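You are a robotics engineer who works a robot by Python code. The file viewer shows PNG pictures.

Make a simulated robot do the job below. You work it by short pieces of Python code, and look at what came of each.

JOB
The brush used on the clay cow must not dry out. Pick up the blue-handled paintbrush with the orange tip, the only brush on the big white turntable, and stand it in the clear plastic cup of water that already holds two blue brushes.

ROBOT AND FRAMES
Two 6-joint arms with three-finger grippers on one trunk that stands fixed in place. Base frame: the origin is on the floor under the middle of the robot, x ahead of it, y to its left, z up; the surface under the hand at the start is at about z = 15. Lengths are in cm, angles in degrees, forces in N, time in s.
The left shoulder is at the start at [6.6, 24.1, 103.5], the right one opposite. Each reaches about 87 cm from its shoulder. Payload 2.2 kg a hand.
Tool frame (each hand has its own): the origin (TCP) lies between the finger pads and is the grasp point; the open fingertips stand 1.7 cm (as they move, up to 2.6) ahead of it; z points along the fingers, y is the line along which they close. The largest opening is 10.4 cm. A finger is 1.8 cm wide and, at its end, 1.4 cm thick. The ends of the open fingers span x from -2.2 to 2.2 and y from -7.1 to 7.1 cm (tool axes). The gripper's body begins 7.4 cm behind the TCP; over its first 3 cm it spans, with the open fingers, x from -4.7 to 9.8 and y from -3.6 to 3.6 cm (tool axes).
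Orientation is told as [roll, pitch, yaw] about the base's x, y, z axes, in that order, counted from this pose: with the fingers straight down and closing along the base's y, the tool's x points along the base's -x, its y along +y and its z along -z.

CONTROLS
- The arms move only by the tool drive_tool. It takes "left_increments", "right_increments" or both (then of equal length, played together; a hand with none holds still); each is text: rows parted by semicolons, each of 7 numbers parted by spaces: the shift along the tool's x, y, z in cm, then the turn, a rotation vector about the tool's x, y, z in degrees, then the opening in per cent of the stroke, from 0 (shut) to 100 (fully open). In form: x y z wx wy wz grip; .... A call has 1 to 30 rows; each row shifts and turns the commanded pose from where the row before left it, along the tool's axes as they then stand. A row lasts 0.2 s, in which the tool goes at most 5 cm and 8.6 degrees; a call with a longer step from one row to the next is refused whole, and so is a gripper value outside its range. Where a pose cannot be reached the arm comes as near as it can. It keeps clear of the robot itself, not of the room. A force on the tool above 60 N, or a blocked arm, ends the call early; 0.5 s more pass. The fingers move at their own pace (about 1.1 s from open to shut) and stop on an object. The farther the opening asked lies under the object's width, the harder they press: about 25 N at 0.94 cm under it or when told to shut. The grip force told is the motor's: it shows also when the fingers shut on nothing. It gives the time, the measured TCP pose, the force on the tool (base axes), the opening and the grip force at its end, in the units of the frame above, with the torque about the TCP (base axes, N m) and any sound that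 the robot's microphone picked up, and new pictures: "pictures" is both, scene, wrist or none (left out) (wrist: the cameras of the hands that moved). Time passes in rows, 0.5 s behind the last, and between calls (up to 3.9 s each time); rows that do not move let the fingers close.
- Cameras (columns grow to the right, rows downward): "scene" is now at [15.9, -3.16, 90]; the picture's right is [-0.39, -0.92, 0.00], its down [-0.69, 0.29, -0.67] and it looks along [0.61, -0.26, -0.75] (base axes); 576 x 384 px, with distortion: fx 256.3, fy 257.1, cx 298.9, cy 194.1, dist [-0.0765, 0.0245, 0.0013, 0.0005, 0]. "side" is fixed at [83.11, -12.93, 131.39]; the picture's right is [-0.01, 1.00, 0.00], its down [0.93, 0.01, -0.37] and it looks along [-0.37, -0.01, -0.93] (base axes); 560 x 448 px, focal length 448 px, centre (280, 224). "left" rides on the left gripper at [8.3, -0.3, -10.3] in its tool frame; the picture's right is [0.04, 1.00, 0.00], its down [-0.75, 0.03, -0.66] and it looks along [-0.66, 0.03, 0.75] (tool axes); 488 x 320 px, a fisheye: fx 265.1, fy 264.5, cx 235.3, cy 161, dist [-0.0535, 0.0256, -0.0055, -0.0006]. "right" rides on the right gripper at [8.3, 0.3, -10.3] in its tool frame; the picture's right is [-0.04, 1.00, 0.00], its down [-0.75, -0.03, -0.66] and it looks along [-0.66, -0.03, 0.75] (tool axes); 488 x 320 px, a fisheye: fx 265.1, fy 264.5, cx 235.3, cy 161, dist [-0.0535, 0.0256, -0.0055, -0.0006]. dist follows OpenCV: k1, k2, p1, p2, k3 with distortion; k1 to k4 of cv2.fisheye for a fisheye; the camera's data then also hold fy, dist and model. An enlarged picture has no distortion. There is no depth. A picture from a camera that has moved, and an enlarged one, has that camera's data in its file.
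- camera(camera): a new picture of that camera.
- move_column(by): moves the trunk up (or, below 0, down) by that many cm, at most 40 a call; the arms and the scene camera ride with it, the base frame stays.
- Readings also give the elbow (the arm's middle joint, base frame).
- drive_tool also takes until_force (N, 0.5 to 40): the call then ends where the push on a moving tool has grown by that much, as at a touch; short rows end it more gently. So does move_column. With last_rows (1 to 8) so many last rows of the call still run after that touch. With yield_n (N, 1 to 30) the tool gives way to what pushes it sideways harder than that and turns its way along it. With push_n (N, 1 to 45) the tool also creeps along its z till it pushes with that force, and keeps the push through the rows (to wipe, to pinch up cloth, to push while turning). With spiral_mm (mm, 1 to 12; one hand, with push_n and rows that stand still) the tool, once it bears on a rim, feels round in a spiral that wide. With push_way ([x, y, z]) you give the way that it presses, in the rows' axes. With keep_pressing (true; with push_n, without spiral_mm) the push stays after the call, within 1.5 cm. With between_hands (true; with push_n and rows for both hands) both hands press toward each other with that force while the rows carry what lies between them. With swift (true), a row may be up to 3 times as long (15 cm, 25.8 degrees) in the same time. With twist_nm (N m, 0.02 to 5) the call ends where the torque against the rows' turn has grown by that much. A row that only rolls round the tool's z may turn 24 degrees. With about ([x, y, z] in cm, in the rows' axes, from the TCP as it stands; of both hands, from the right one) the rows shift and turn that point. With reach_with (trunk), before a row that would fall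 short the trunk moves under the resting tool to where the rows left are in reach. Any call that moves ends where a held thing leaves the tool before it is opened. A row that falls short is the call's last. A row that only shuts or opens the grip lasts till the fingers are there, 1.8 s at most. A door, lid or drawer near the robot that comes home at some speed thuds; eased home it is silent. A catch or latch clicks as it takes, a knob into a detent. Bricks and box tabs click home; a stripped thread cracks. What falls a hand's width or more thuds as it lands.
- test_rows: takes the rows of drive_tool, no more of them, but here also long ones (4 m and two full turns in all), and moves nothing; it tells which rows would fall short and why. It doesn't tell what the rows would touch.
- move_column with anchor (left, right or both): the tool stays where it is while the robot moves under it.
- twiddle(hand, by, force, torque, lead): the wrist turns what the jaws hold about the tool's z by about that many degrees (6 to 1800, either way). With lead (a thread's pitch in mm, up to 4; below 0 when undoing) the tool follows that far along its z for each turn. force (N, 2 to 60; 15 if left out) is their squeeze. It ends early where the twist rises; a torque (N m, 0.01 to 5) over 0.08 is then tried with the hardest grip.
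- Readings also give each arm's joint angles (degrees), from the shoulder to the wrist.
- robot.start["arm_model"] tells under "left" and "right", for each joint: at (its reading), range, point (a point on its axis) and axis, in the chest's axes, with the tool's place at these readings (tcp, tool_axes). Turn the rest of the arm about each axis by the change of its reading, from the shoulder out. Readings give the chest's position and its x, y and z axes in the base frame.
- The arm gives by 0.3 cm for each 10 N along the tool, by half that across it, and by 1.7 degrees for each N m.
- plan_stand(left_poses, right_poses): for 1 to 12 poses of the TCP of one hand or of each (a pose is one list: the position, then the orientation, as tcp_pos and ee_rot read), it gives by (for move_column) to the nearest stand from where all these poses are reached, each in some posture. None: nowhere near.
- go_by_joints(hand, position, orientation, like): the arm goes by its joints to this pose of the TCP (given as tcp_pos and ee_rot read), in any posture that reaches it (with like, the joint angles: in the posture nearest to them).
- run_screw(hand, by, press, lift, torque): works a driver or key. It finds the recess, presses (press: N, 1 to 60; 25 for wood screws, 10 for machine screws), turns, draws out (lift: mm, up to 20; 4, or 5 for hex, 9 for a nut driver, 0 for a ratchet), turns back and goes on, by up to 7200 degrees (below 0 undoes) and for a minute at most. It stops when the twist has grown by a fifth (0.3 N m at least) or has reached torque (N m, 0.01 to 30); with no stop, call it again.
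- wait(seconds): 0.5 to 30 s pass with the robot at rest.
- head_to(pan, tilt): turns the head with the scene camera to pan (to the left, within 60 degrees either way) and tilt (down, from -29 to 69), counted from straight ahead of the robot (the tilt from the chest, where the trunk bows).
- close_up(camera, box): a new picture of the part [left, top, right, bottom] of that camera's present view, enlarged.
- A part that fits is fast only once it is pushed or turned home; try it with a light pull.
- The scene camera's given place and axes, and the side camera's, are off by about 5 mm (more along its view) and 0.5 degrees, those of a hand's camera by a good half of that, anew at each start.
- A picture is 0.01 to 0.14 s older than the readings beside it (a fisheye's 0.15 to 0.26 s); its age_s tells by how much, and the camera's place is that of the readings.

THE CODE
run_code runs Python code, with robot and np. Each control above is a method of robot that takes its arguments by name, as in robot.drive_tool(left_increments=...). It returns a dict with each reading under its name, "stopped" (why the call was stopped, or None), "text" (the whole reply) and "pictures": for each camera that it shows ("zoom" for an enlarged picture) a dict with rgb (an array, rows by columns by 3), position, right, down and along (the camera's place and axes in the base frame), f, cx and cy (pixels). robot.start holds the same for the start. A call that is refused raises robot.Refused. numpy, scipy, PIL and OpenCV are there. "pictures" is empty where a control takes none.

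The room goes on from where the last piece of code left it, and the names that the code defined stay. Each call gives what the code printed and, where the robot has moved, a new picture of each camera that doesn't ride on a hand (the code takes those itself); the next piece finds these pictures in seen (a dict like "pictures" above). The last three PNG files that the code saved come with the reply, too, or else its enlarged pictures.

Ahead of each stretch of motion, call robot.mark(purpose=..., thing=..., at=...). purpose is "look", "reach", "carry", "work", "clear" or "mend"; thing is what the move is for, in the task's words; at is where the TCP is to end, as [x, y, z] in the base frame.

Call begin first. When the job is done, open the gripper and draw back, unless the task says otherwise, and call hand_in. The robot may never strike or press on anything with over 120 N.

Request:
begin()

```text
The code runs in /workdir/runs/start0.
t: 0.0
left_tcp_pos: [53.09, 24.1, 62.72]
left_ee_rot: [0.0, 0.0, 0.0]
left_ft_force: [0.1, -0.2, 0.6]
left_moment: [0.01, -0.03, 0.0]
left_opening: 10.38
left_gripper_force: 0.1
left_joint angles: [33.7, 0.0, 0.0, 91.9, 0.1, -115.2, 0.1]
left_elbow: [22.81, 24.13, 73.3]
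right_tcp_pos: [27.64, -36.17, 51.41]
right_ee_rot: [0.0, -0.1, 0.0]
right_ft_force: [-0.6, 0.0, 0.3]
right_moment: [0.02, 0.0, 0.02]
right_opening: 10.4
right_gripper_force: 0.0
right_joint angles: [-16.0, 33.1, 0.0, 118.3, 29.3, -88.1, 15.0]
right_elbow: [-3.36, -42.84, 76.52]
trunk travel left (down, up): [-23.0, 51.2]
chest position: [4.71, 0.02, 103.88]
chest axes: [[0.9836, 0.0002, -0.1801], [-0.0002, 1.0, 0.0001], [0.1801, 0.0, 0.9836]]
head pan, tilt: [-22.9, 48.3]
at 0 s; pictures: scene, side
```

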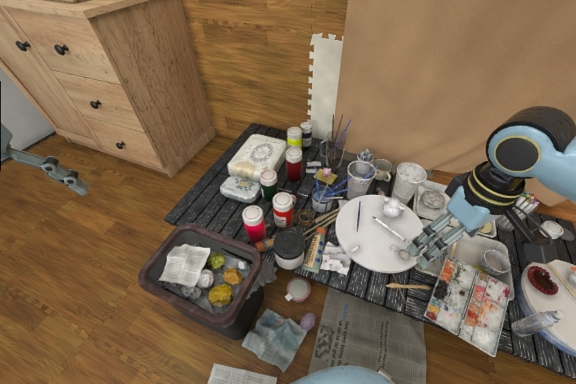

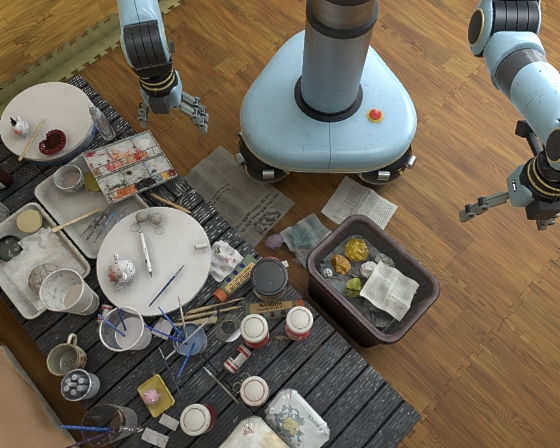

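```python
from PIL import Image
import cv2, json
print(robot.start.keys())
def save(p,name,scale=1):
    im=Image.fromarray(p['rgb'])
    if scale!=1: im=im.resize((int(im.width*scale),int(im.height*scale)),Image.LANCZOS)
    im.save(name)
def info(p): print({k:(v if k!='rgb' else v.shape) for k,v in p.items()})
a=robot.close_up(camera='side',box=[80,195,240,375]); z1=a['pictures']['zoom']; info(z1); save(z1,'a.png')
b=robot.close_up(camera='scene',box=[300,130,450,280]); z2=b['pictures']['zoom']; info(z2); save(z2,'b.png')
print(a['text'])
print(robot.start['arm_model'])
```

```text
dict_keys(['stopped', 'text', 't', 'left_tcp_pos', 'left_ee_rot', 'left_ft_force', 'left_moment', 'left_opening', 'left_gripper_force', 'left_joint angles', 'left_elbow', 'right_tcp_pos', 'right_ee_rot', 'right_ft_force', 'right_moment', 'right_opening', 'right_gripper_force', 'right_joint angles', 'right_elbow', 'trunk travel left (down, up)', 'chest position', 'chest axes', 'head pan, tilt', 'pictures', 'arm_model'])
{'position': array([ 83.11, -12.93, 131.39]), 'right': array([-0.0148,  0.9999,  0.    ]), 'down': array([ 0.9275,  0.0137, -0.3737]), 'along': array([-0.3736, -0.0055, -0.9276]), 'f': 1115.2, 'cx': 578.7, 'cy': 72.2, 'age_s': 0.033, 'rgb': (448, 560, 3)}
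{'position': array([15.9 , -3.16, 90.  ]), 'right': array([-3.892e-01, -9.212e-01,  1.000e-04]), 'down': array([-0.688 ,  0.2906, -0.665 ]), 'along': array([ 0.6125, -0.2588, -0.7469]), 'f': 638.7, 'cx': 92.6, 'cy': 164.2, 'age_s': 0.033, 'rgb': (384, 576, 3)}
2.49 times; it has an f, cx and cy of its own
{'left': {'at': [33.73, 0.05, 0.0, 91.9, 0.07, -115.17, 0.05], 'range': [[-66.0, 170.0], [-23.0, 147.0], [0.0, 0.0], [2.0, 144.0], [-164.0, 164.0], [-115.0, 115.0], [-172.0, 172.0]], 'point': [[1.96, 17.03, 0.02], [1.96, 24.13, 0.02], [7.68, 24.14, -8.54], [23.56, 24.15, -26.83], [33.57, 24.16, -23.39], [51.07, 24.16, -10.83], [52.07, 24.15, -16.24]], 'axis': [[0.0, -1.0, 0.0001], [0.8314, 0.0, 0.5556], [0.0, 0.0, 0.0], [0.0005, -1.0, -0.0006], [-0.8126, 0.0, -0.5829], [-0.0003, -1.0, 0.0004], [-0.182, 0.0004, 0.9833]], 'slides': [False, False, False, False, False, False, False], 'tcp': [54.93, 24.15, -31.7], 'tool_axes': [[-0.9833, -0.0007, -0.182], [-0.0006, 1.0, -0.0006], [0.182, -0.0004, -0.9833]]}, 'right': {'at': [-15.98, 33.09, 0.0, 118.33, 29.32, -88.05, 15.0], 'range': [[-66.0, 170.0], [-23.0, 147.0], [0.0, 0.0], [2.0, 144.0], [-164.0, 164.0], [-115.0, 115.0], [-172.0, 172.0]], 'point': [[1.96, -17.01, 0.02], [1.96, -24.11, 0.02], [-0.41, -29.73, -8.27], [-3.02, -42.85, -28.46], [7.44, -41.69, -29.59], [28.02, -36.1, -26.57], [29.01, -36.1, -31.98]], 'axis': [[0.0, -1.0, 0.0001], [-0.9615, 0.0, 0.2749], [0.0, 0.0, 0.0], [0.1501, -0.8378, 0.525], [0.9556, 0.2591, 0.1403], [0.255, -0.9658, 0.0467], [0.18, 0.0, -0.9837]], 'slides': [False, False, False, False, False, False, False], 'tcp': [31.84, -36.11, -47.44], 'tool_axes': [[-0.9837, -0.0004, -0.18], [-0.0004, 1.0, -0.0001], [0.18, 0.0, -0.9837]]}}
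at 0 s; pictures: a.png, b.png
```

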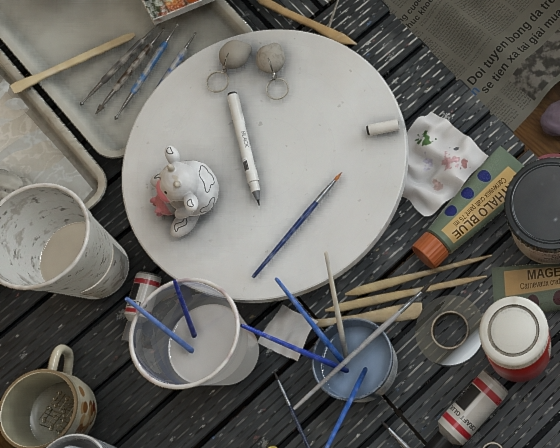

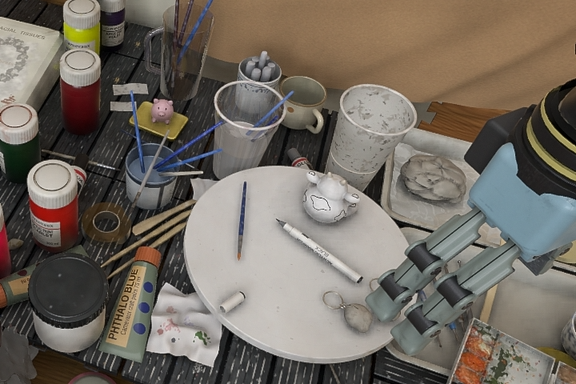

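```python
def zoom(cam,box,name,scale=2):
    z=robot.close_up(camera=cam,box=box)['pictures']['zoom']; save(z,name,scale); return z
sB=zoom('side',[130,255,200,311],'a.png')
cB=zoom('scene',[320,190,400,243],'b.png')
info(sB);info(cB)
```

```text
{'position': array([ 83.11, -12.93, 131.39]), 'right': array([-0.0148,  0.9999,  0.    ]), 'down': array([ 0.9275,  0.0137, -0.3737]), 'along': array([-0.3736, -0.0055, -0.9276]), 'f': 3584.6, 'cx': 1200.0, 'cy': -248.0, 'age_s': 0.033, 'rgb': (448, 560, 3)}
{'position': array([15.9 , -3.16, 90.  ]), 'right': array([-3.892e-01, -9.212e-01,  1.000e-04]), 'down': array([-0.688 ,  0.2906, -0.665 ]), 'along': array([ 0.6125, -0.2588, -0.7469]), 'f': 1817.0, 'cx': -150.1, 'cy': 31.9, 'age_s': 0.033, 'rgb': (384, 576, 3)}
at 0 s; pictures: a.png, b.png
```

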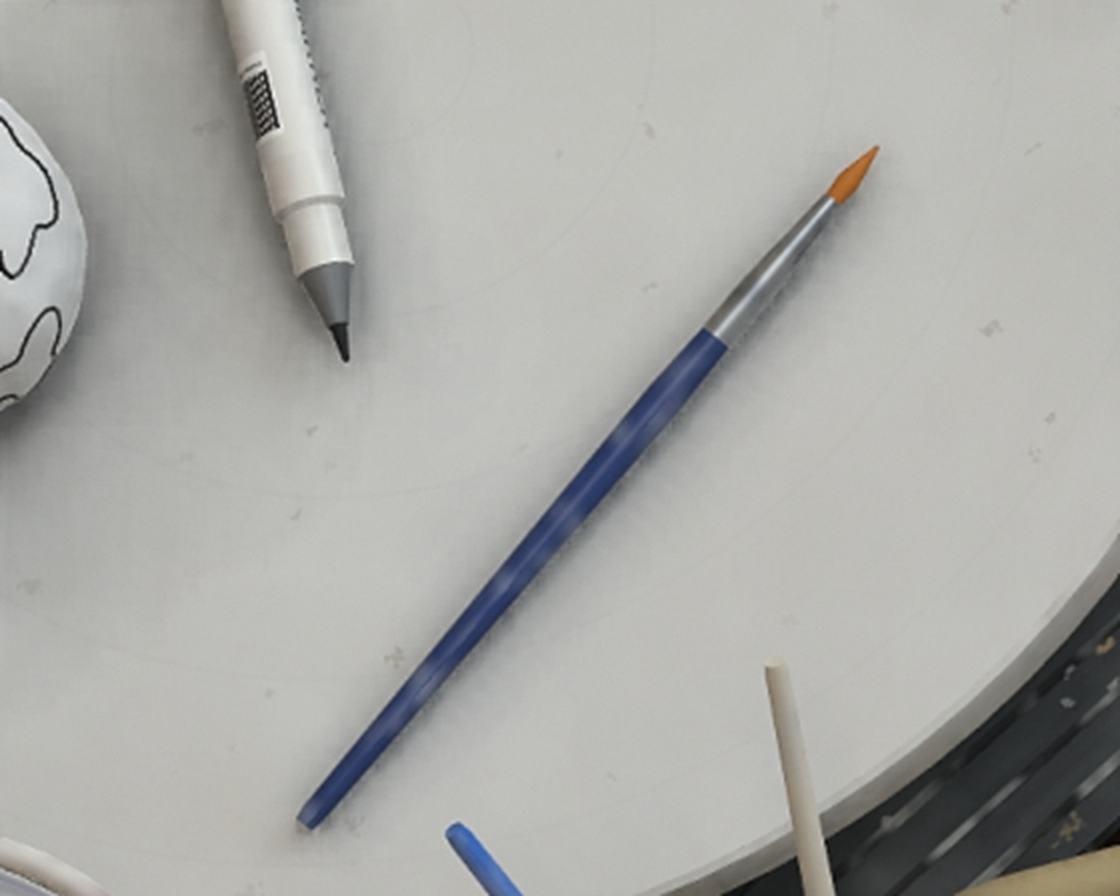

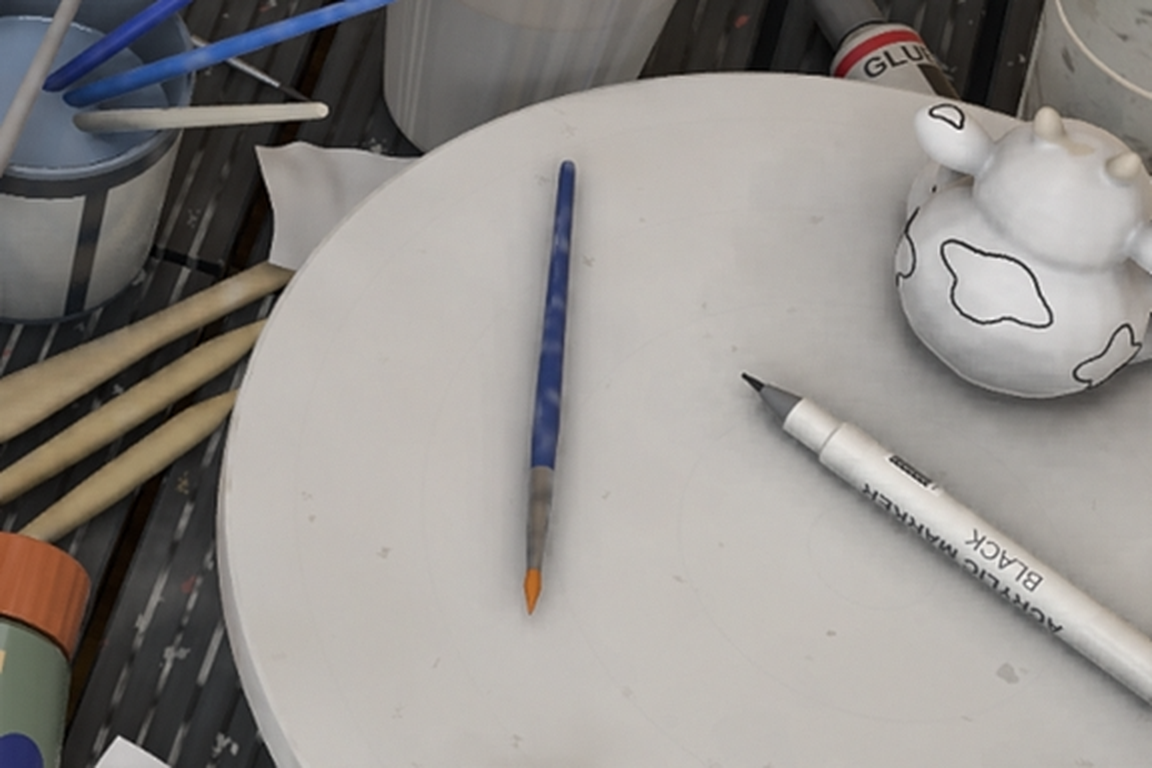

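```python
sC=zoom('side',[85,295,170,363],'a.png')
cC=zoom('scene',[320,150,404,206],'b.png')
info(sC);info(cC)
r=robot.camera(camera='right'); w0=r['pictures']['right']; info(w0); save(w0,'c.png',2)
```

```text
{'position': array([ 83.11, -12.93, 131.39]), 'right': array([-0.0148,  0.9999,  0.    ]), 'down': array([ 0.9275,  0.0137, -0.3737]), 'along': array([-0.3736, -0.0055, -0.9276]), 'f': 2952.0, 'cx': 1284.7, 'cy': -467.8, 'age_s': 0.033, 'rgb': (448, 560, 3)}
{'position': array([15.9 , -3.16, 90.  ]), 'right': array([-3.892e-01, -9.212e-01,  1.000e-04]), 'down': array([-0.688 ,  0.2906, -0.665 ]), 'along': array([ 0.6125, -0.2588, -0.7469]), 'f': 1726.6, 'cx': -142.6, 'cy': 302.2, 'age_s': 0.033, 'rgb': (384, 576, 3)}
{'position': array([ 19.12, -35.79,  61.58]), 'right': array([ 0.0387,  0.9992, -0.0011]), 'down': array([ 0.7538, -0.0285,  0.6564]), 'along': array([ 0.6559, -0.0263, -0.7543]), 'f': 265.1, 'cx': 235.3, 'cy': 161.0, 'fy': 264.5, 'dist': array([-0.0535,  0.0256, -0.0055, -0.0006]), 'model': 'fisheye', 'age_s': 0.228, 'rgb': (320, 488, 3)}
at 0 s; pictures: a.png, b.png, c.png
```

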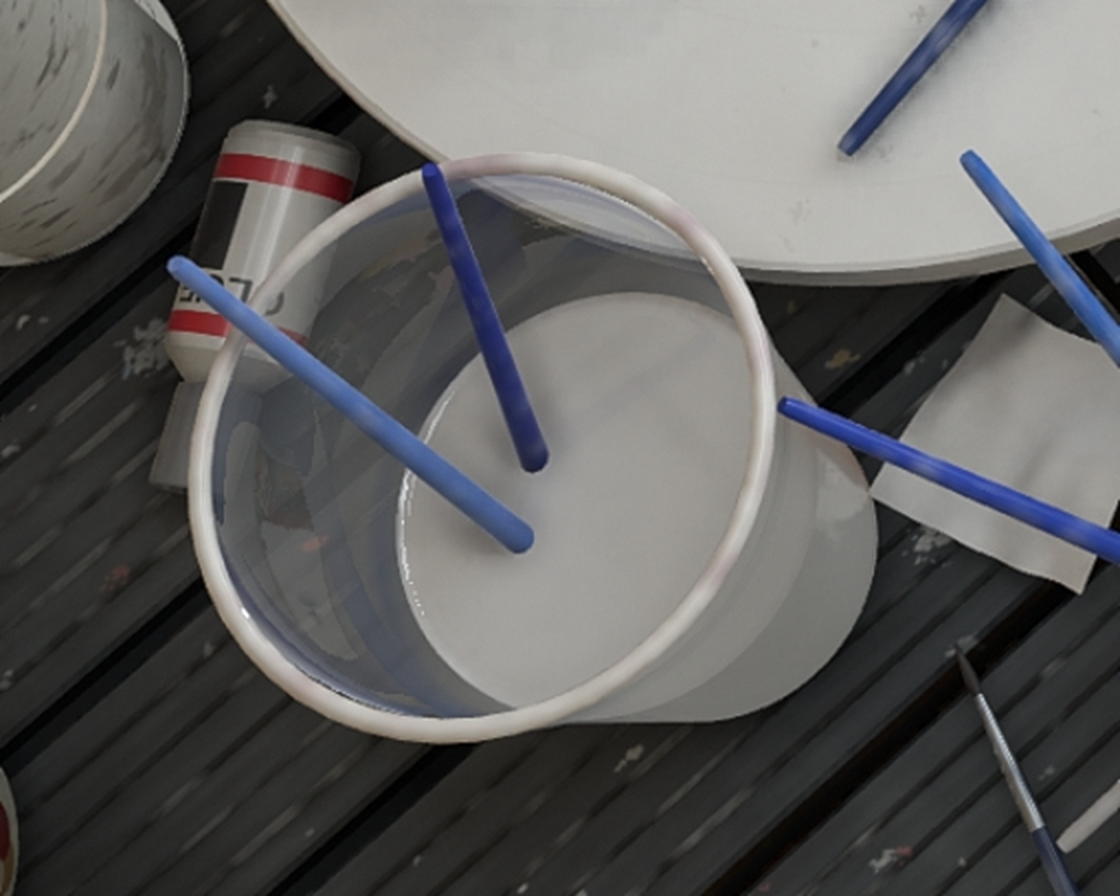

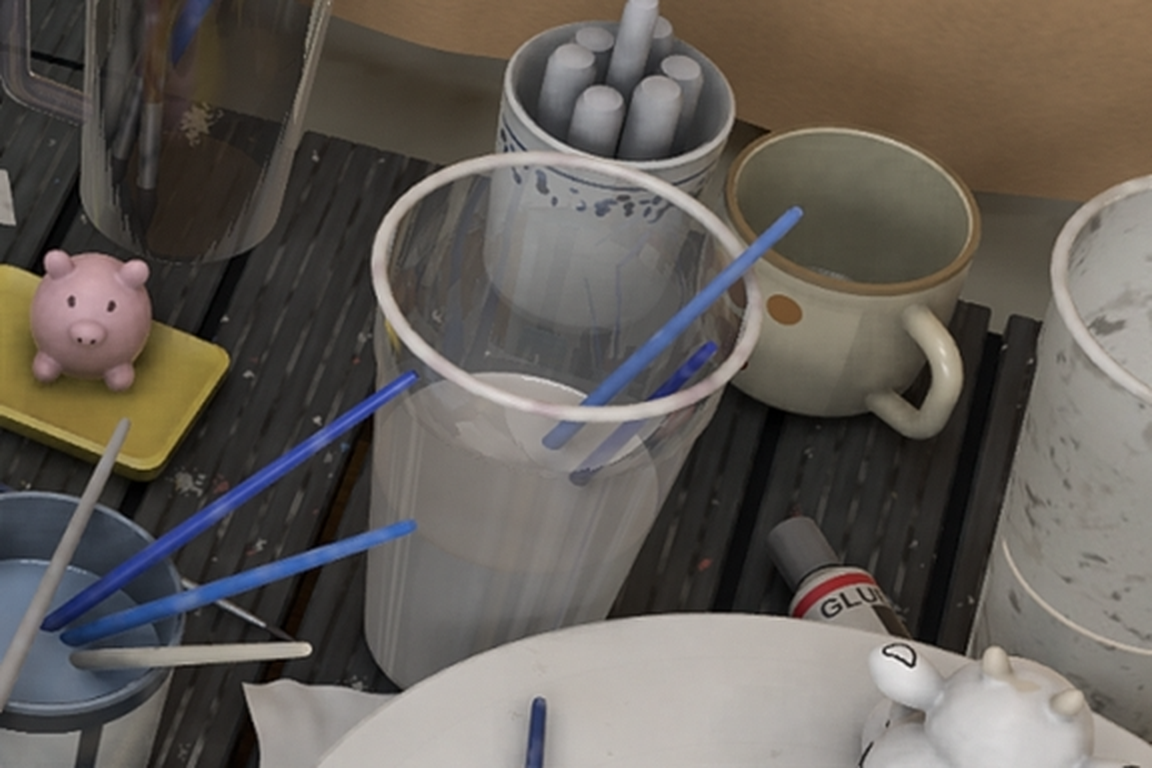

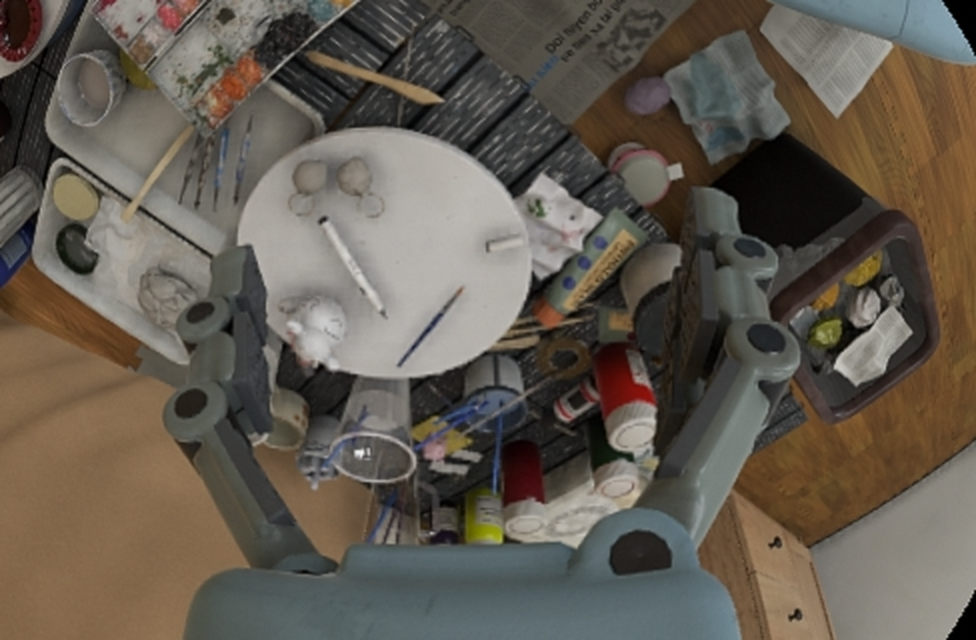

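```python
def ray(p,u,v,s=2):
    u=u/s; v=v/s
    if p.get('model')=='fisheye':
        K=np.array([[p['f'],0,p['cx']],[0,p['fy'],p['cy']],[0,0,1]])
        x,y=cv2.fisheye.undistortPoints(np.array([[[u,v]]],float),K,np.array(p['dist']))[0,0]
    elif 'dist' in p:
        K=np.array([[p['f'],0,p['cx']],[0,p['fy'],p['cy']],[0,0,1]])
        x,y=cv2.undistortPoints(np.array([[[u,v]]],float),K,np.array(p['dist']))[0,0]
    else:
        x=(u-p['cx'])/p['f']; y=(v-p['cy'])/p['f']
    d=np.array(p['along'])+x*np.array(p['right'])+y*np.array(p['down'])
    return np.array(p['position'],float), d/np.linalg.norm(d)
def tri(*rs):
    A=np.zeros((3,3));b=np.zeros(3)
    for o,d in rs:
        M=np.eye(3)-np.outer(d,d);A+=M;b+=M@o
    X=np.linalg.solve(A,b)
    return np.round(X,2),[round(float(np.linalg.norm(np.cross(X-o,d))),2) for o,d in rs]
def atz(r,z):
    o,d=r; return o+d*(z-o[2])/d[2]
def proj(p,X,s=2):
    X=np.atleast_2d(X)-np.array(p['position'])
    c=np.stack([X@p['right'],X@p['down'],X@p['along']],1)
    if p.get('model')=='fisheye':
        K=np.array([[p['f'],0,p['cx']],[0,p['fy'],p['cy']],[0,0,1]])
        return cv2.fisheye.projectPoints(c[None],np.zeros(3),np.zeros(3),K,np.array(p['dist']))[0][0]*s
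    if 'dist' in p:
        K=np.array([[p['f'],0,p['cx']],[0,p['fy'],p['cy']],[0,0,1]])
        return cv2.projectPoints(c,np.zeros(3),np.zeros(3),K,np.array(p['dist']))[0][:,0]*s
    return np.stack([c[:,0]/c[:,2]*p['f']+p['cx'],c[:,1]/c[:,2]*p['f']+p['cy']],1)*s
print('tip',tri(ray(sB,878,146),ray(cB,531,615)))
print('ferr',tri(ray(sB,715,337),ray(cB,542,468)))
print('end',tri(ray(sB,304,824),ray(cB,568,161)))
print('marker tip',tri(ray(sB,347,362),ray(cB,742,374)))
print('cupbrush1 end',tri(ray(sC,174,264),ray(cC,798,212)))
print('cupbrush1 water',tri(ray(sC,522,542),ray(cC,550,441)))
print('cupbrush2 end',tri(ray(sC,431,170),ray(cC,712,346)))
print('cupbrush2 water',tri(ray(sC,536,464),ray(cC,578,478)))
print('n1',tri(ray(sC,783,405),ray(cC,414,376)))
print('n2',tri(ray(sC,968,157),ray(cC,414,526)))
print('n3',tri(ray(sB,775,663),ray(cB,325,110)))
wB=zoom('right',[150,120,260,250],'a.png'); info(wB)
```

```text
tip (array([ 50.07, -37.83,  20.9 ]), [0.01, 0.01])
ferr (array([ 53.31, -40.07,  21.11]), [0.01, 0.01])
end (array([ 61.12, -45.66,  21.01]), [0.01, 0.01])
marker tip (array([ 53.8 , -45.85,  21.11]), [0.01, 0.01])
cupbrush1 end (array([ 65.29, -53.55,  31.69]), [0.05, 0.05])
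cupbrush1 water (array([ 68.46, -50.4 ,  21.74]), [0.02, 0.02])
cupbrush2 end (array([ 63.32, -50.07,  30.07]), [0.06, 0.06])
cupbrush2 water (array([ 67.04, -50.41,  21.63]), [0.04, 0.04])
n1 (array([ 66.93, -44.06,  28.08]), [0.02, 0.02])
n2 (array([ 62.53, -41.46,  27.88]), [0.06, 0.06])
n3 (array([ 60.02, -37.07,  27.93]), [0.07, 0.07])
{'position': array([ 19.12, -35.79,  61.58]), 'right': array([ 0.0387,  0.9992, -0.0011]), 'down': array([ 0.7538, -0.0285,  0.6564]), 'along': array([ 0.6559, -0.0263, -0.7543]), 'f': 919.8, 'cx': 360.6, 'cy': 149.6, 'age_s': 0.228, 'rgb': (488, 488, 3)}
at 0 s; pictures: a.png
```

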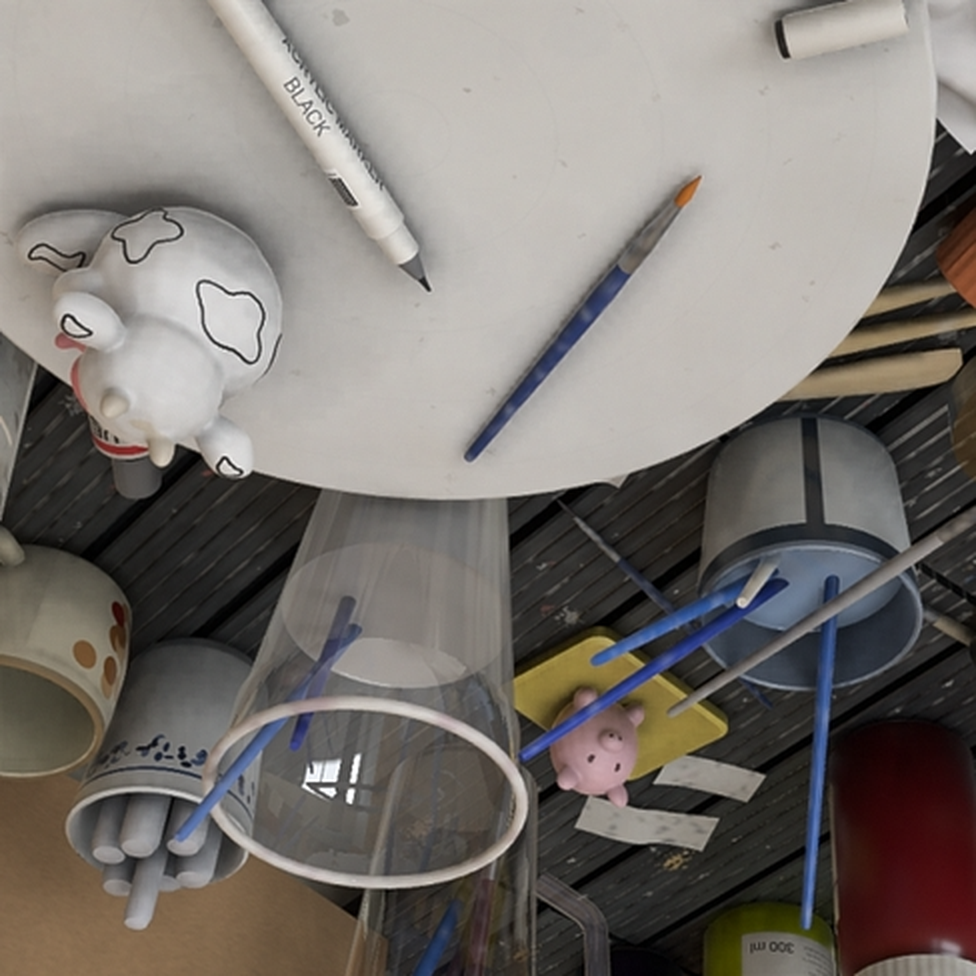

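```python
print('tip',tri(ray(sB,878,146),ray(cB,531,615),ray(wB,700,176)), tri(ray(sB,878,146),ray(wB,700,176)),tri(ray(cB,531,615),ray(wB,700,176)))
print('end',tri(ray(sB,304,824),ray(cB,568,161),ray(wB,468,460)), tri(ray(sB,304,824),ray(wB,468,460)),tri(ray(cB,568,161),ray(wB,468,460)))
print('mk',tri(ray(sB,347,362),ray(cB,742,374),ray(wB,430,291)))
from scipy.optimize import least_squares
def fitc(obs,x0):
    def res(x):
        return [np.linalg.norm(atz(ray(p,u,v,s),x[2])[:2]-x[:2])-x[3] for p,u,v,s in obs]
    r=least_squares(res,x0); return np.round(r.x,2),np.round(r.fun,2)
rim=[(sC,u,v,2) for u,v in [(520,163),(680,215),(765,410),(715,578),(560,710),(440,731),(290,683),(199,500),(245,320),(360,208)]]+[(cC,u,v,2) for u,v in [(535,158),(380,262),(440,366),(590,413),(720,378),(755,305),(690,205),(430,186)]]
print('rim',fitc(rim,[67,-50,29,4.5]))
rimw=[(wB,u,v,2) for u,v in [(350,703),(208,782),(370,881),(522,800),(470,733),(260,722),(260,853),(480,860)]]
print('rim',fitc(rim+rimw,[67,-50,29,4.5]))
tt=[(z1,u,v,1) for u,v in [(283,29),(122,180),(160,85),(380,75),(406,150),(150,257)]]+[(cB,u,v,2) for u,v in [(720,73),(420,157),(230,430),(293,272),(860,84)]]+[(sC,u,v,2) for u,v in [(850,270),(350,88),(1050,238)]]
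print('tt',fitc(tt,[50,-47,21,14]))
print('cow horn',tri(ray(cB,1047,110),ray(wB,160,464)),tri(ray(cB,1130,157),ray(wB,111,413)))
print('cow ear',tri(ray(cB,945,115),ray(wB,230,465)))
print('n1',tri(ray(sC,783,405),ray(cC,414,376),ray(wB,524,757)))
print('n2',tri(ray(sC,968,157),ray(cC,414,526),ray(wB,596,660)))
print('n3',tri(ray(sB,775,663),ray(cB,325,110),ray(wB,741,603)))
sW=zoom('side',[20,280,240,448],'a.png'); cW=zoom('scene',[290,105,440,205],'b.png')
sG=zoom('side',[120,50,230,138],'c.png')
```

```text
tip (array([ 50.03, -37.76,  20.9 ]), [0.08, 0.08, 0.15]) (array([ 50.04, -37.73,  20.83]), [0.11, 0.11]) (array([ 49.85, -37.65,  21.16]), [0.09, 0.09])
end (array([ 61.09, -45.63,  20.9 ]), [0.05, 0.11, 0.15]) (array([ 61.08, -45.61,  20.8 ]), [0.09, 0.09]) (array([ 61.01, -45.56,  20.99]), [0.12, 0.12])
mk (array([ 53.78, -45.79,  21.08]), [0.06, 0.08, 0.14])
rim (array([ 67.75, -48.9 ,  28.89,   4.81]), array([-0.03,  0.06,  0.03,  0.05,  0.05, -0.01,  0.02, -0.04, -0.01,
       -0.04,  0.04, -0.08, -0.02, -0.04,  0.05,  0.02,  0.02, -0.05]))
rim (array([ 67.75, -48.88,  28.77,   4.81]), array([-0.02,  0.04, -0.02, -0.01,  0.01, -0.02,  0.04,  0.02,  0.05,
        0.01,  0.18, -0.11, -0.15, -0.17,  0.  ,  0.07,  0.15,  0.02,
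        0.09, -0.15, -0.17,  0.18,  0.22, -0.14, -0.11, -0.01]))
tt (array([ 48.63, -45.99,  20.6 ,  14.66]), array([ 0.07,  0.05, -0.06, -0.01, -0.08,  0.07,  0.01,  0.04,  0.02,
        0.09, -0.11, -0.02, -0.02, -0.04]))
cow horn (array([ 53.45, -51.92,  28.14]), [0.09, 0.09]) (array([ 51.57, -52.74,  28.15]), [0.11, 0.11])
cow ear (array([ 55.05, -50.73,  26.74]), [0.13, 0.13])
n1 (array([ 66.9 , -43.97,  28.05]), [0.09, 0.12, 0.2])
n2 (array([ 62.5 , -41.37,  27.83]), [0.06, 0.16, 0.2])
n3 (array([ 59.98, -37.  ,  27.89]), [0.05, 0.15, 0.17])
at 0 s; pictures: a.png, b.png, c.png
```

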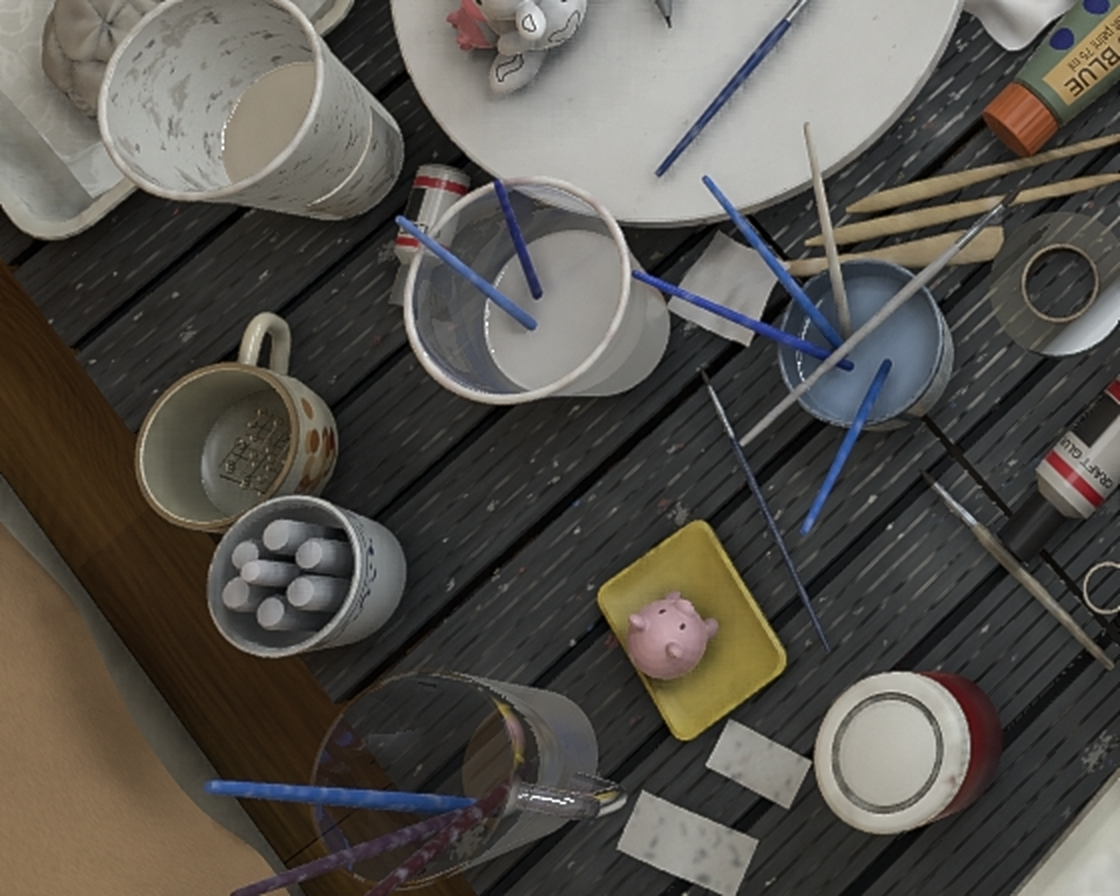

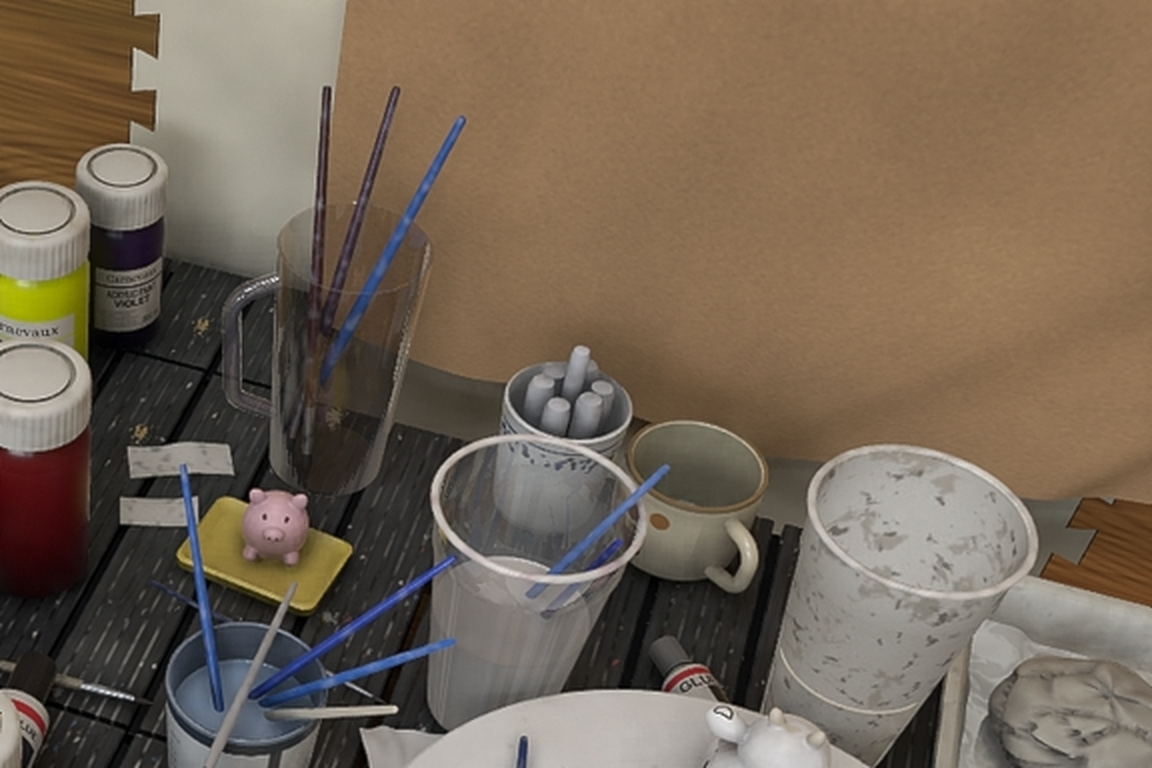

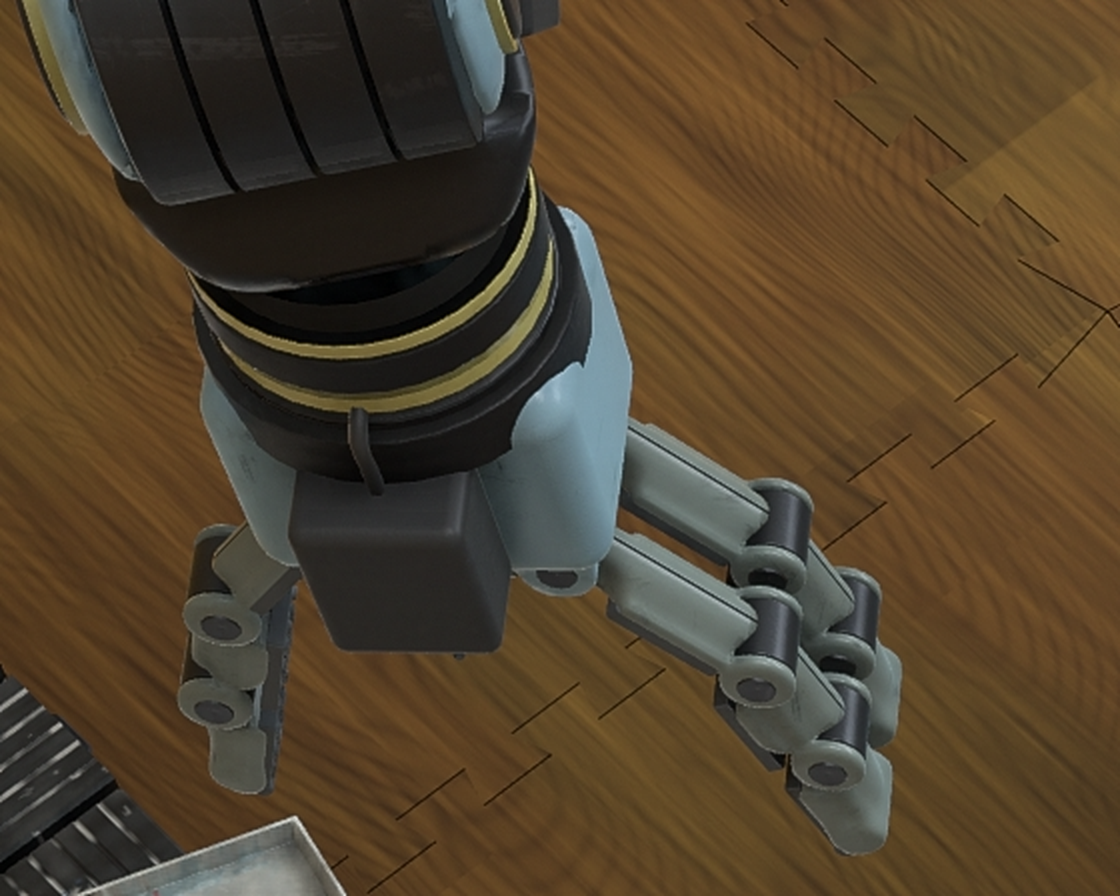

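```python
g1=zoom('scene',[395,150,575,280],'a.png')
g2=zoom('side',[440,100,560,250],'b.png')
l0=robot.camera(camera='left')['pictures']['left']; save(l0,'c.png',2)
from scipy.spatial.transform import Rotation as Ro, Slerp
R0=np.diag([-1.,1,-1])
def Rm(rpy): return Ro.from_euler('xyz',rpy,degrees=True).as_matrix()@R0
def rpy(R): return Ro.from_matrix(R@R0.T).as_euler('xyz',degrees=True)
print(Rm([0,-65,-30]).round(2))
for poses in ([[59.6,-44.6,23.0,0,0,-35.4]],[[59.6,-44.6,23.0,0,0,-35.4],[68.3,-48.6,30,0,-65,-30],[68.3,-48.6,43,0,-70,-30]],[[61,-45.6,21.0,0,0,-35.4]]):
    print(robot.plan_stand(right_poses=poses)['text'])
```

```text
[[-0.37  0.5   0.78]
 [ 0.21  0.87 -0.45]
 [-0.91 -0.   -0.42]]
by: None
by: None
by: None
at 0 s; pictures: scene, side, a.png, b.png, c.png
```

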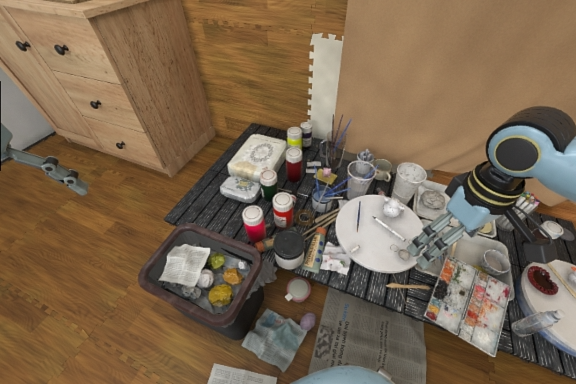

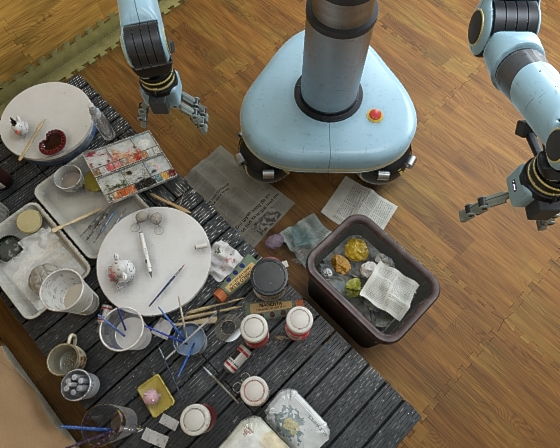

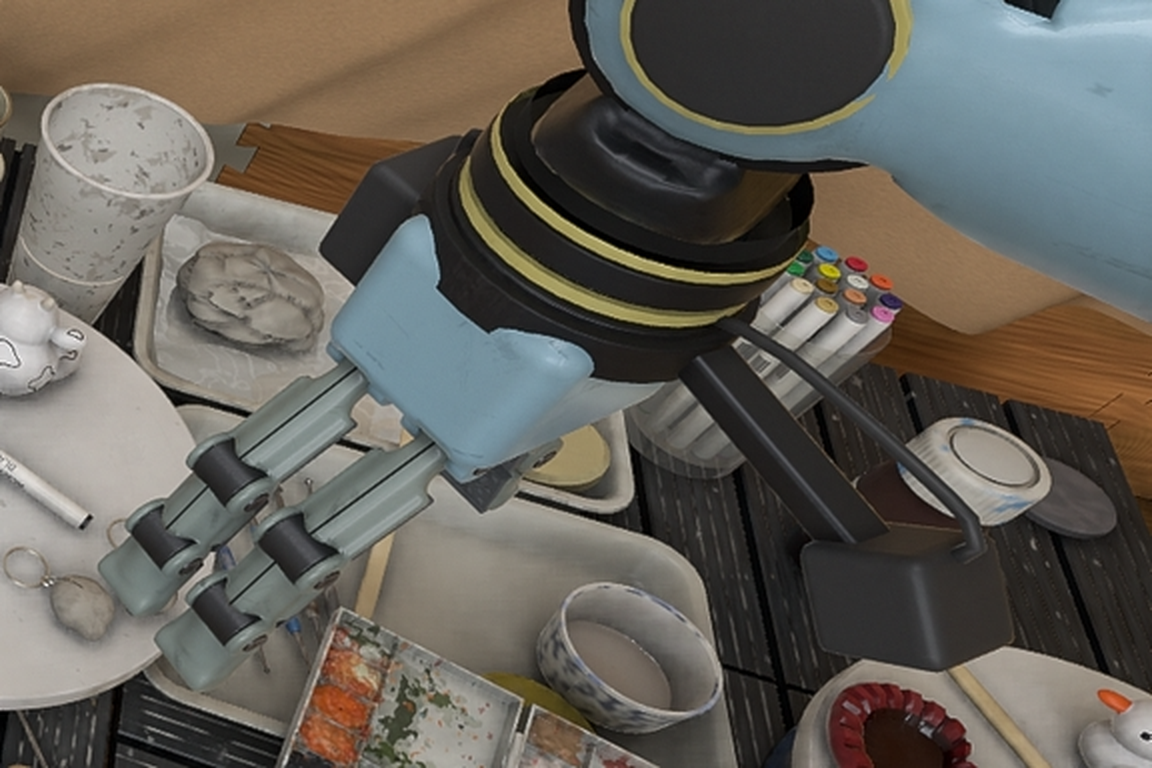

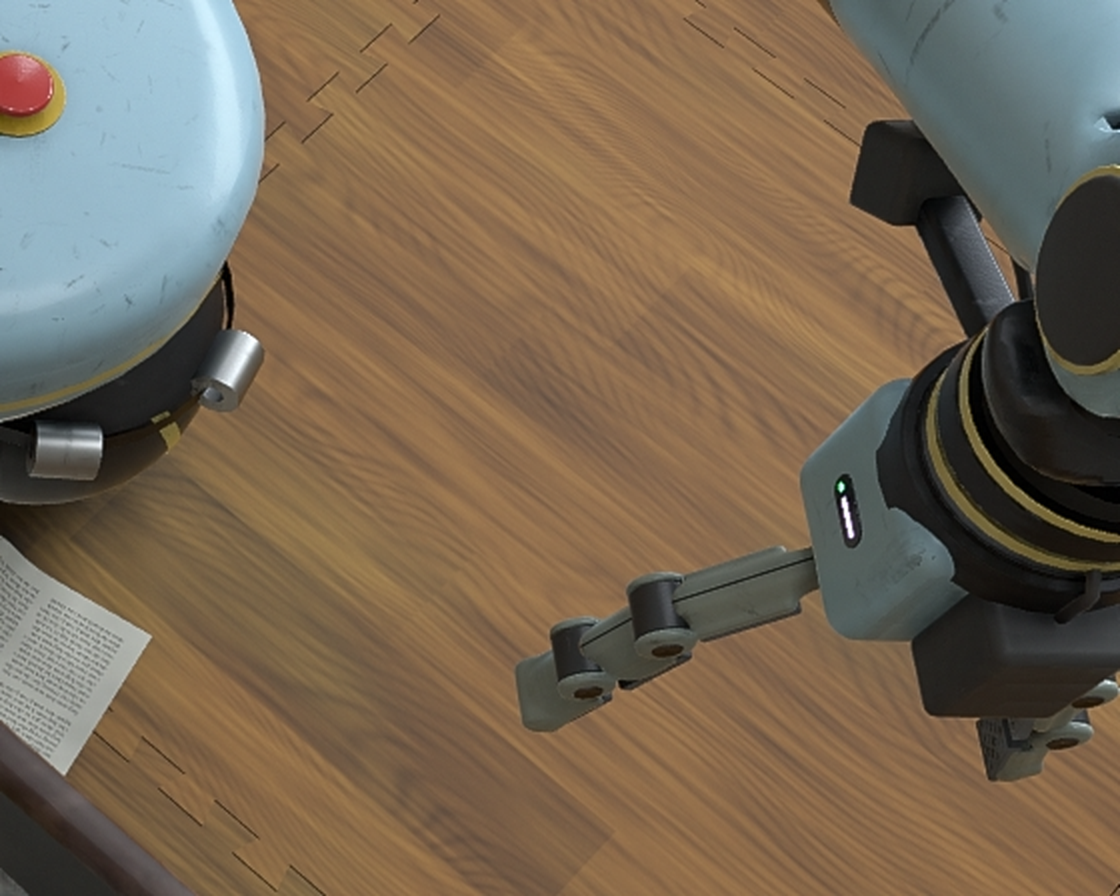

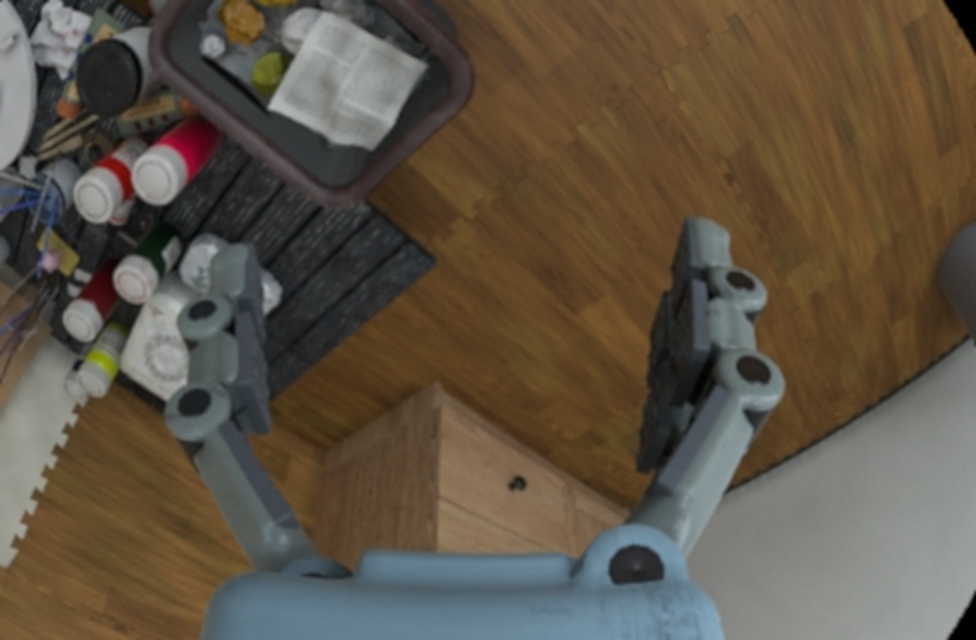

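```python
tip=np.array([50.03,-37.76,20.9]); end=np.array([61.09,-45.63,20.9])
L=np.linalg.norm(end-tip); ub=(end-tip)/L; yawb=np.degrees(np.arctan2(ub[1],ub[0])); print(L,yawb)
r=robot.plan_stand(right_poses=[[45,-36,30,0,0,0]]); print(r)
for pitch in (0,-5,-10,-15,-25):
    out=[]
    for s in (1.7,3,4,5,6,7,8):
        R=Rm([0,pitch,yawb]); G=end-ub*s; P=G-R[:,2]*2.2
        out.append((s,robot.plan_stand(right_poses=[list(map(float,P))+[0,pitch,float(yawb)]])['by']))
    print(pitch,out)
for pose in ([68.3,-48.6,30,0,-65,-30],[68.3,-48.6,43,0,-70,-30],[66,-48,32,0,-85,-30],[66,-48,43,0,-85,-30],[66,-48,32,0,-70,-30]):
    print(pose,robot.plan_stand(right_poses=[pose])['text'])
```

```text
13.57425872745912 -35.434636764946234
{'stopped': None, 'text': 'by: -20.0', 'by': -20.0, 'pictures': {}}
0 [(1.7, None), (3, None), (4, -20.0), (5, -20.0), (6, -20.0), (7, -20.0), (8, -20.0)]
-5 [(1.7, -20.0), (3, -20.0), (4, -20.0), (5, -20.0), (6, -20.0), (7, -20.0), (8, -20.0)]
-10 [(1.7, -20.0), (3, -20.0), (4, -20.0), (5, -20.0), (6, -20.0), (7, -20.0), (8, -20.0)]
-15 [(1.7, -20.0), (3, -20.0), (4, -20.0), (5, -20.0), (6, -20.0), (7, -20.0), (8, -20.0)]
-25 [(1.7, -20.0), (3, -20.0), (4, -20.0), (5, -20.0), (6, -20.0), (7, -20.0), (8, -20.0)]
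[68.3, -48.6, 30, 0, -65, -30] by: -20.0
[68.3, -48.6, 43, 0, -70, -30] by: -20.0
[66, -48, 32, 0, -85, -30] by: -20.0
[66, -48, 43, 0, -85, -30] by: -20.0
[66, -48, 32, 0, -70, -30] by: -20.0
at 0 s; pictures: scene, side
```

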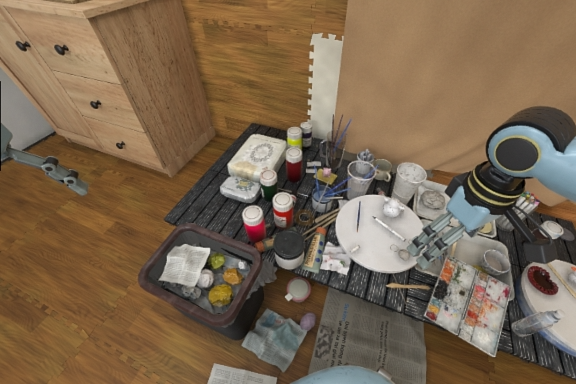

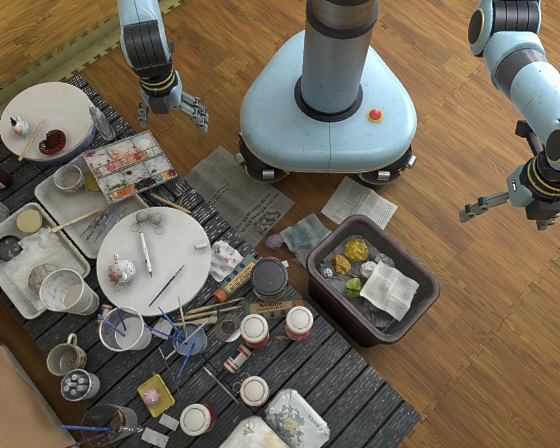

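```python
S0=robot.start['pictures']['side']; C0=robot.start['pictures']['scene']
print('bin corner',tri(ray(S0,439,290,1),ray(C0,139,277,1)), tri(ray(S0,358,215,1),ray(C0,226,327,1)))
Pr=np.array(robot.start['right_tcp_pos']); Rr=Rm(robot.start['right_ee_rot'])
def tt_(X): return np.round(Rr.T@(X[0]-Pr),2),X[1]
print('box corner',tt_(tri(ray(sG,502,648),ray(g1,320,248))))
print('box top corner',tt_(tri(ray(sG,466,535),ray(g1,376,166))))
print('finger far tip',tt_(tri(ray(sG,880,850),ray(g1,102,565))))
print('knuckle1 far',tt_(tri(ray(sG,770,630),ray(g1,228,470))), 'near',tt_(tri(ray(sG,780,520),ray(g1,297,545))))
print('knuckle2 far',tt_(tri(ray(sG,838,715),ray(g1,163,535))), 'near',tt_(tri(ray(sG,850,605),ray(g1,225,612))))
Pl=np.array(robot.start['left_tcp_pos']); Rl=Rm(robot.start['left_ee_rot'])
def toolray(r,P,R,off=(0,0,0)): return R.T@(r[0]-P)+np.array(off),R.T@r[1]
# camera housing model
ca=np.array([-0.66,-0.03,0.75]);cr=np.array([-0.04,1,0]);cd=np.array([-0.75,-0.03,-0.66]);cp=np.array([8.3,0.3,-10.3])
import itertools
def cambox(h=1.3,d0=0.3,d1=2.7): return np.array([cp+a*h*cr+b*h*cd-ca*d for a in(-1,1) for b in(-1,1) for d in(d0,d1)])
print(proj(g1,Pr+cambox()@Rr.T).round())
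print(cambox().round(1))
print(proj(g2,Pl+(cambox()*[1,-1,1])@Rl.T).round())
for uv in [(700,360),(860,540)]:
    o,d=toolray(ray(g1,*uv),Pr,Rr); print('bracket',(o+d*(0.5-o[1])/d[1]).round(1))
for uv in [(470,480),(333,345),(590,365)]:
    o,d=toolray(ray(g1,*uv),Pr,Rr); print('body',(o+d*(3.2-o[1])/d[1]).round(1))
for nm,uv,x in [('th k1',(190,403),.95),('th k2',(202,314),.95),('th tip in',(250,246),.9),('th tip out',(213,258),.9),('th base',(310,575),.95),('f k1',(766,338),2.25),('f k2',(748,248),2.25),('f tip in',(695,188),2.2),('f tip out',(735,198),2.2),('f base',(640,553),2.6)]:
    o,d=toolray(ray(w0,*uv),Pr,Rr); print(nm,(o+d*(x-o[0])/d[0]).round(2))
```

```text
bin corner (array([57.28, 24.76, 26.82]), [0.29, 0.29]) (array([37.38,  6.55, 24.82]), [0.01, 0.01])
box corner (array([-4.21,  1.16, -8.7 ]), [0.29, 0.29])
box top corner (array([ -4.12,   1.24, -12.02]), [0.32, 0.32])
finger far tip (array([-1.89,  6.5 ,  1.49]), [0.28, 0.28])
knuckle1 far (array([-0.87,  5.26, -4.62]), [0.18, 0.18]) near (array([ 1.75,  5.25, -4.64]), [0.17, 0.17])
knuckle2 far (array([-0.87,  6.19, -1.73]), [0.13, 0.13]) near (array([ 1.81,  6.24, -1.73]), [0.11, 0.11])
[[858. 618.]
 [994. 642.]
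 [830. 505.]
 [964. 520.]
 [773. 656.]
 [905. 684.]
 [745. 541.]
 [874. 560.]]
[[  9.5  -1.   -9.7]
 [ 11.1  -0.9 -11.5]
 [  7.6  -1.  -11.4]
 [  9.2  -1.  -13.2]
 [  9.4   1.6  -9.7]
 [ 11.    1.7 -11.5]
 [  7.5   1.6 -11.4]
 [  9.1   1.6 -13.2]]
[[ 937.  196.]
 [ 959.  103.]
 [ 991.  223.]
 [1014.  128.]
 [ 837.  198.]
 [ 857.  105.]
 [ 887.  226.]
 [ 909.  130.]]
bracket [  4.2   0.5 -13.4]
bracket [  8.5   0.5 -12.4]
body [ 3.3  3.2 -8.8]
body [-1.3  3.2 -8.9]
body [  3.4   3.2 -13.6]
th k1 [ 0.95 -5.88 -3.84]
th k2 [ 0.95 -6.79 -0.86]
th tip in [ 0.9  -6.52  2.34]
th tip out [ 0.9  -7.63  1.85]
th base [ 0.95 -2.4  -7.34]
f k1 [ 2.25  5.76 -3.68]
f k2 [ 2.25  6.75 -0.55]
f tip in [2.2  6.52 2.65]
f tip out [2.2  7.63 2.15]
f base [ 2.6   2.2  -7.73]
at 0 s; pictures: none, as the robot has not moved
```

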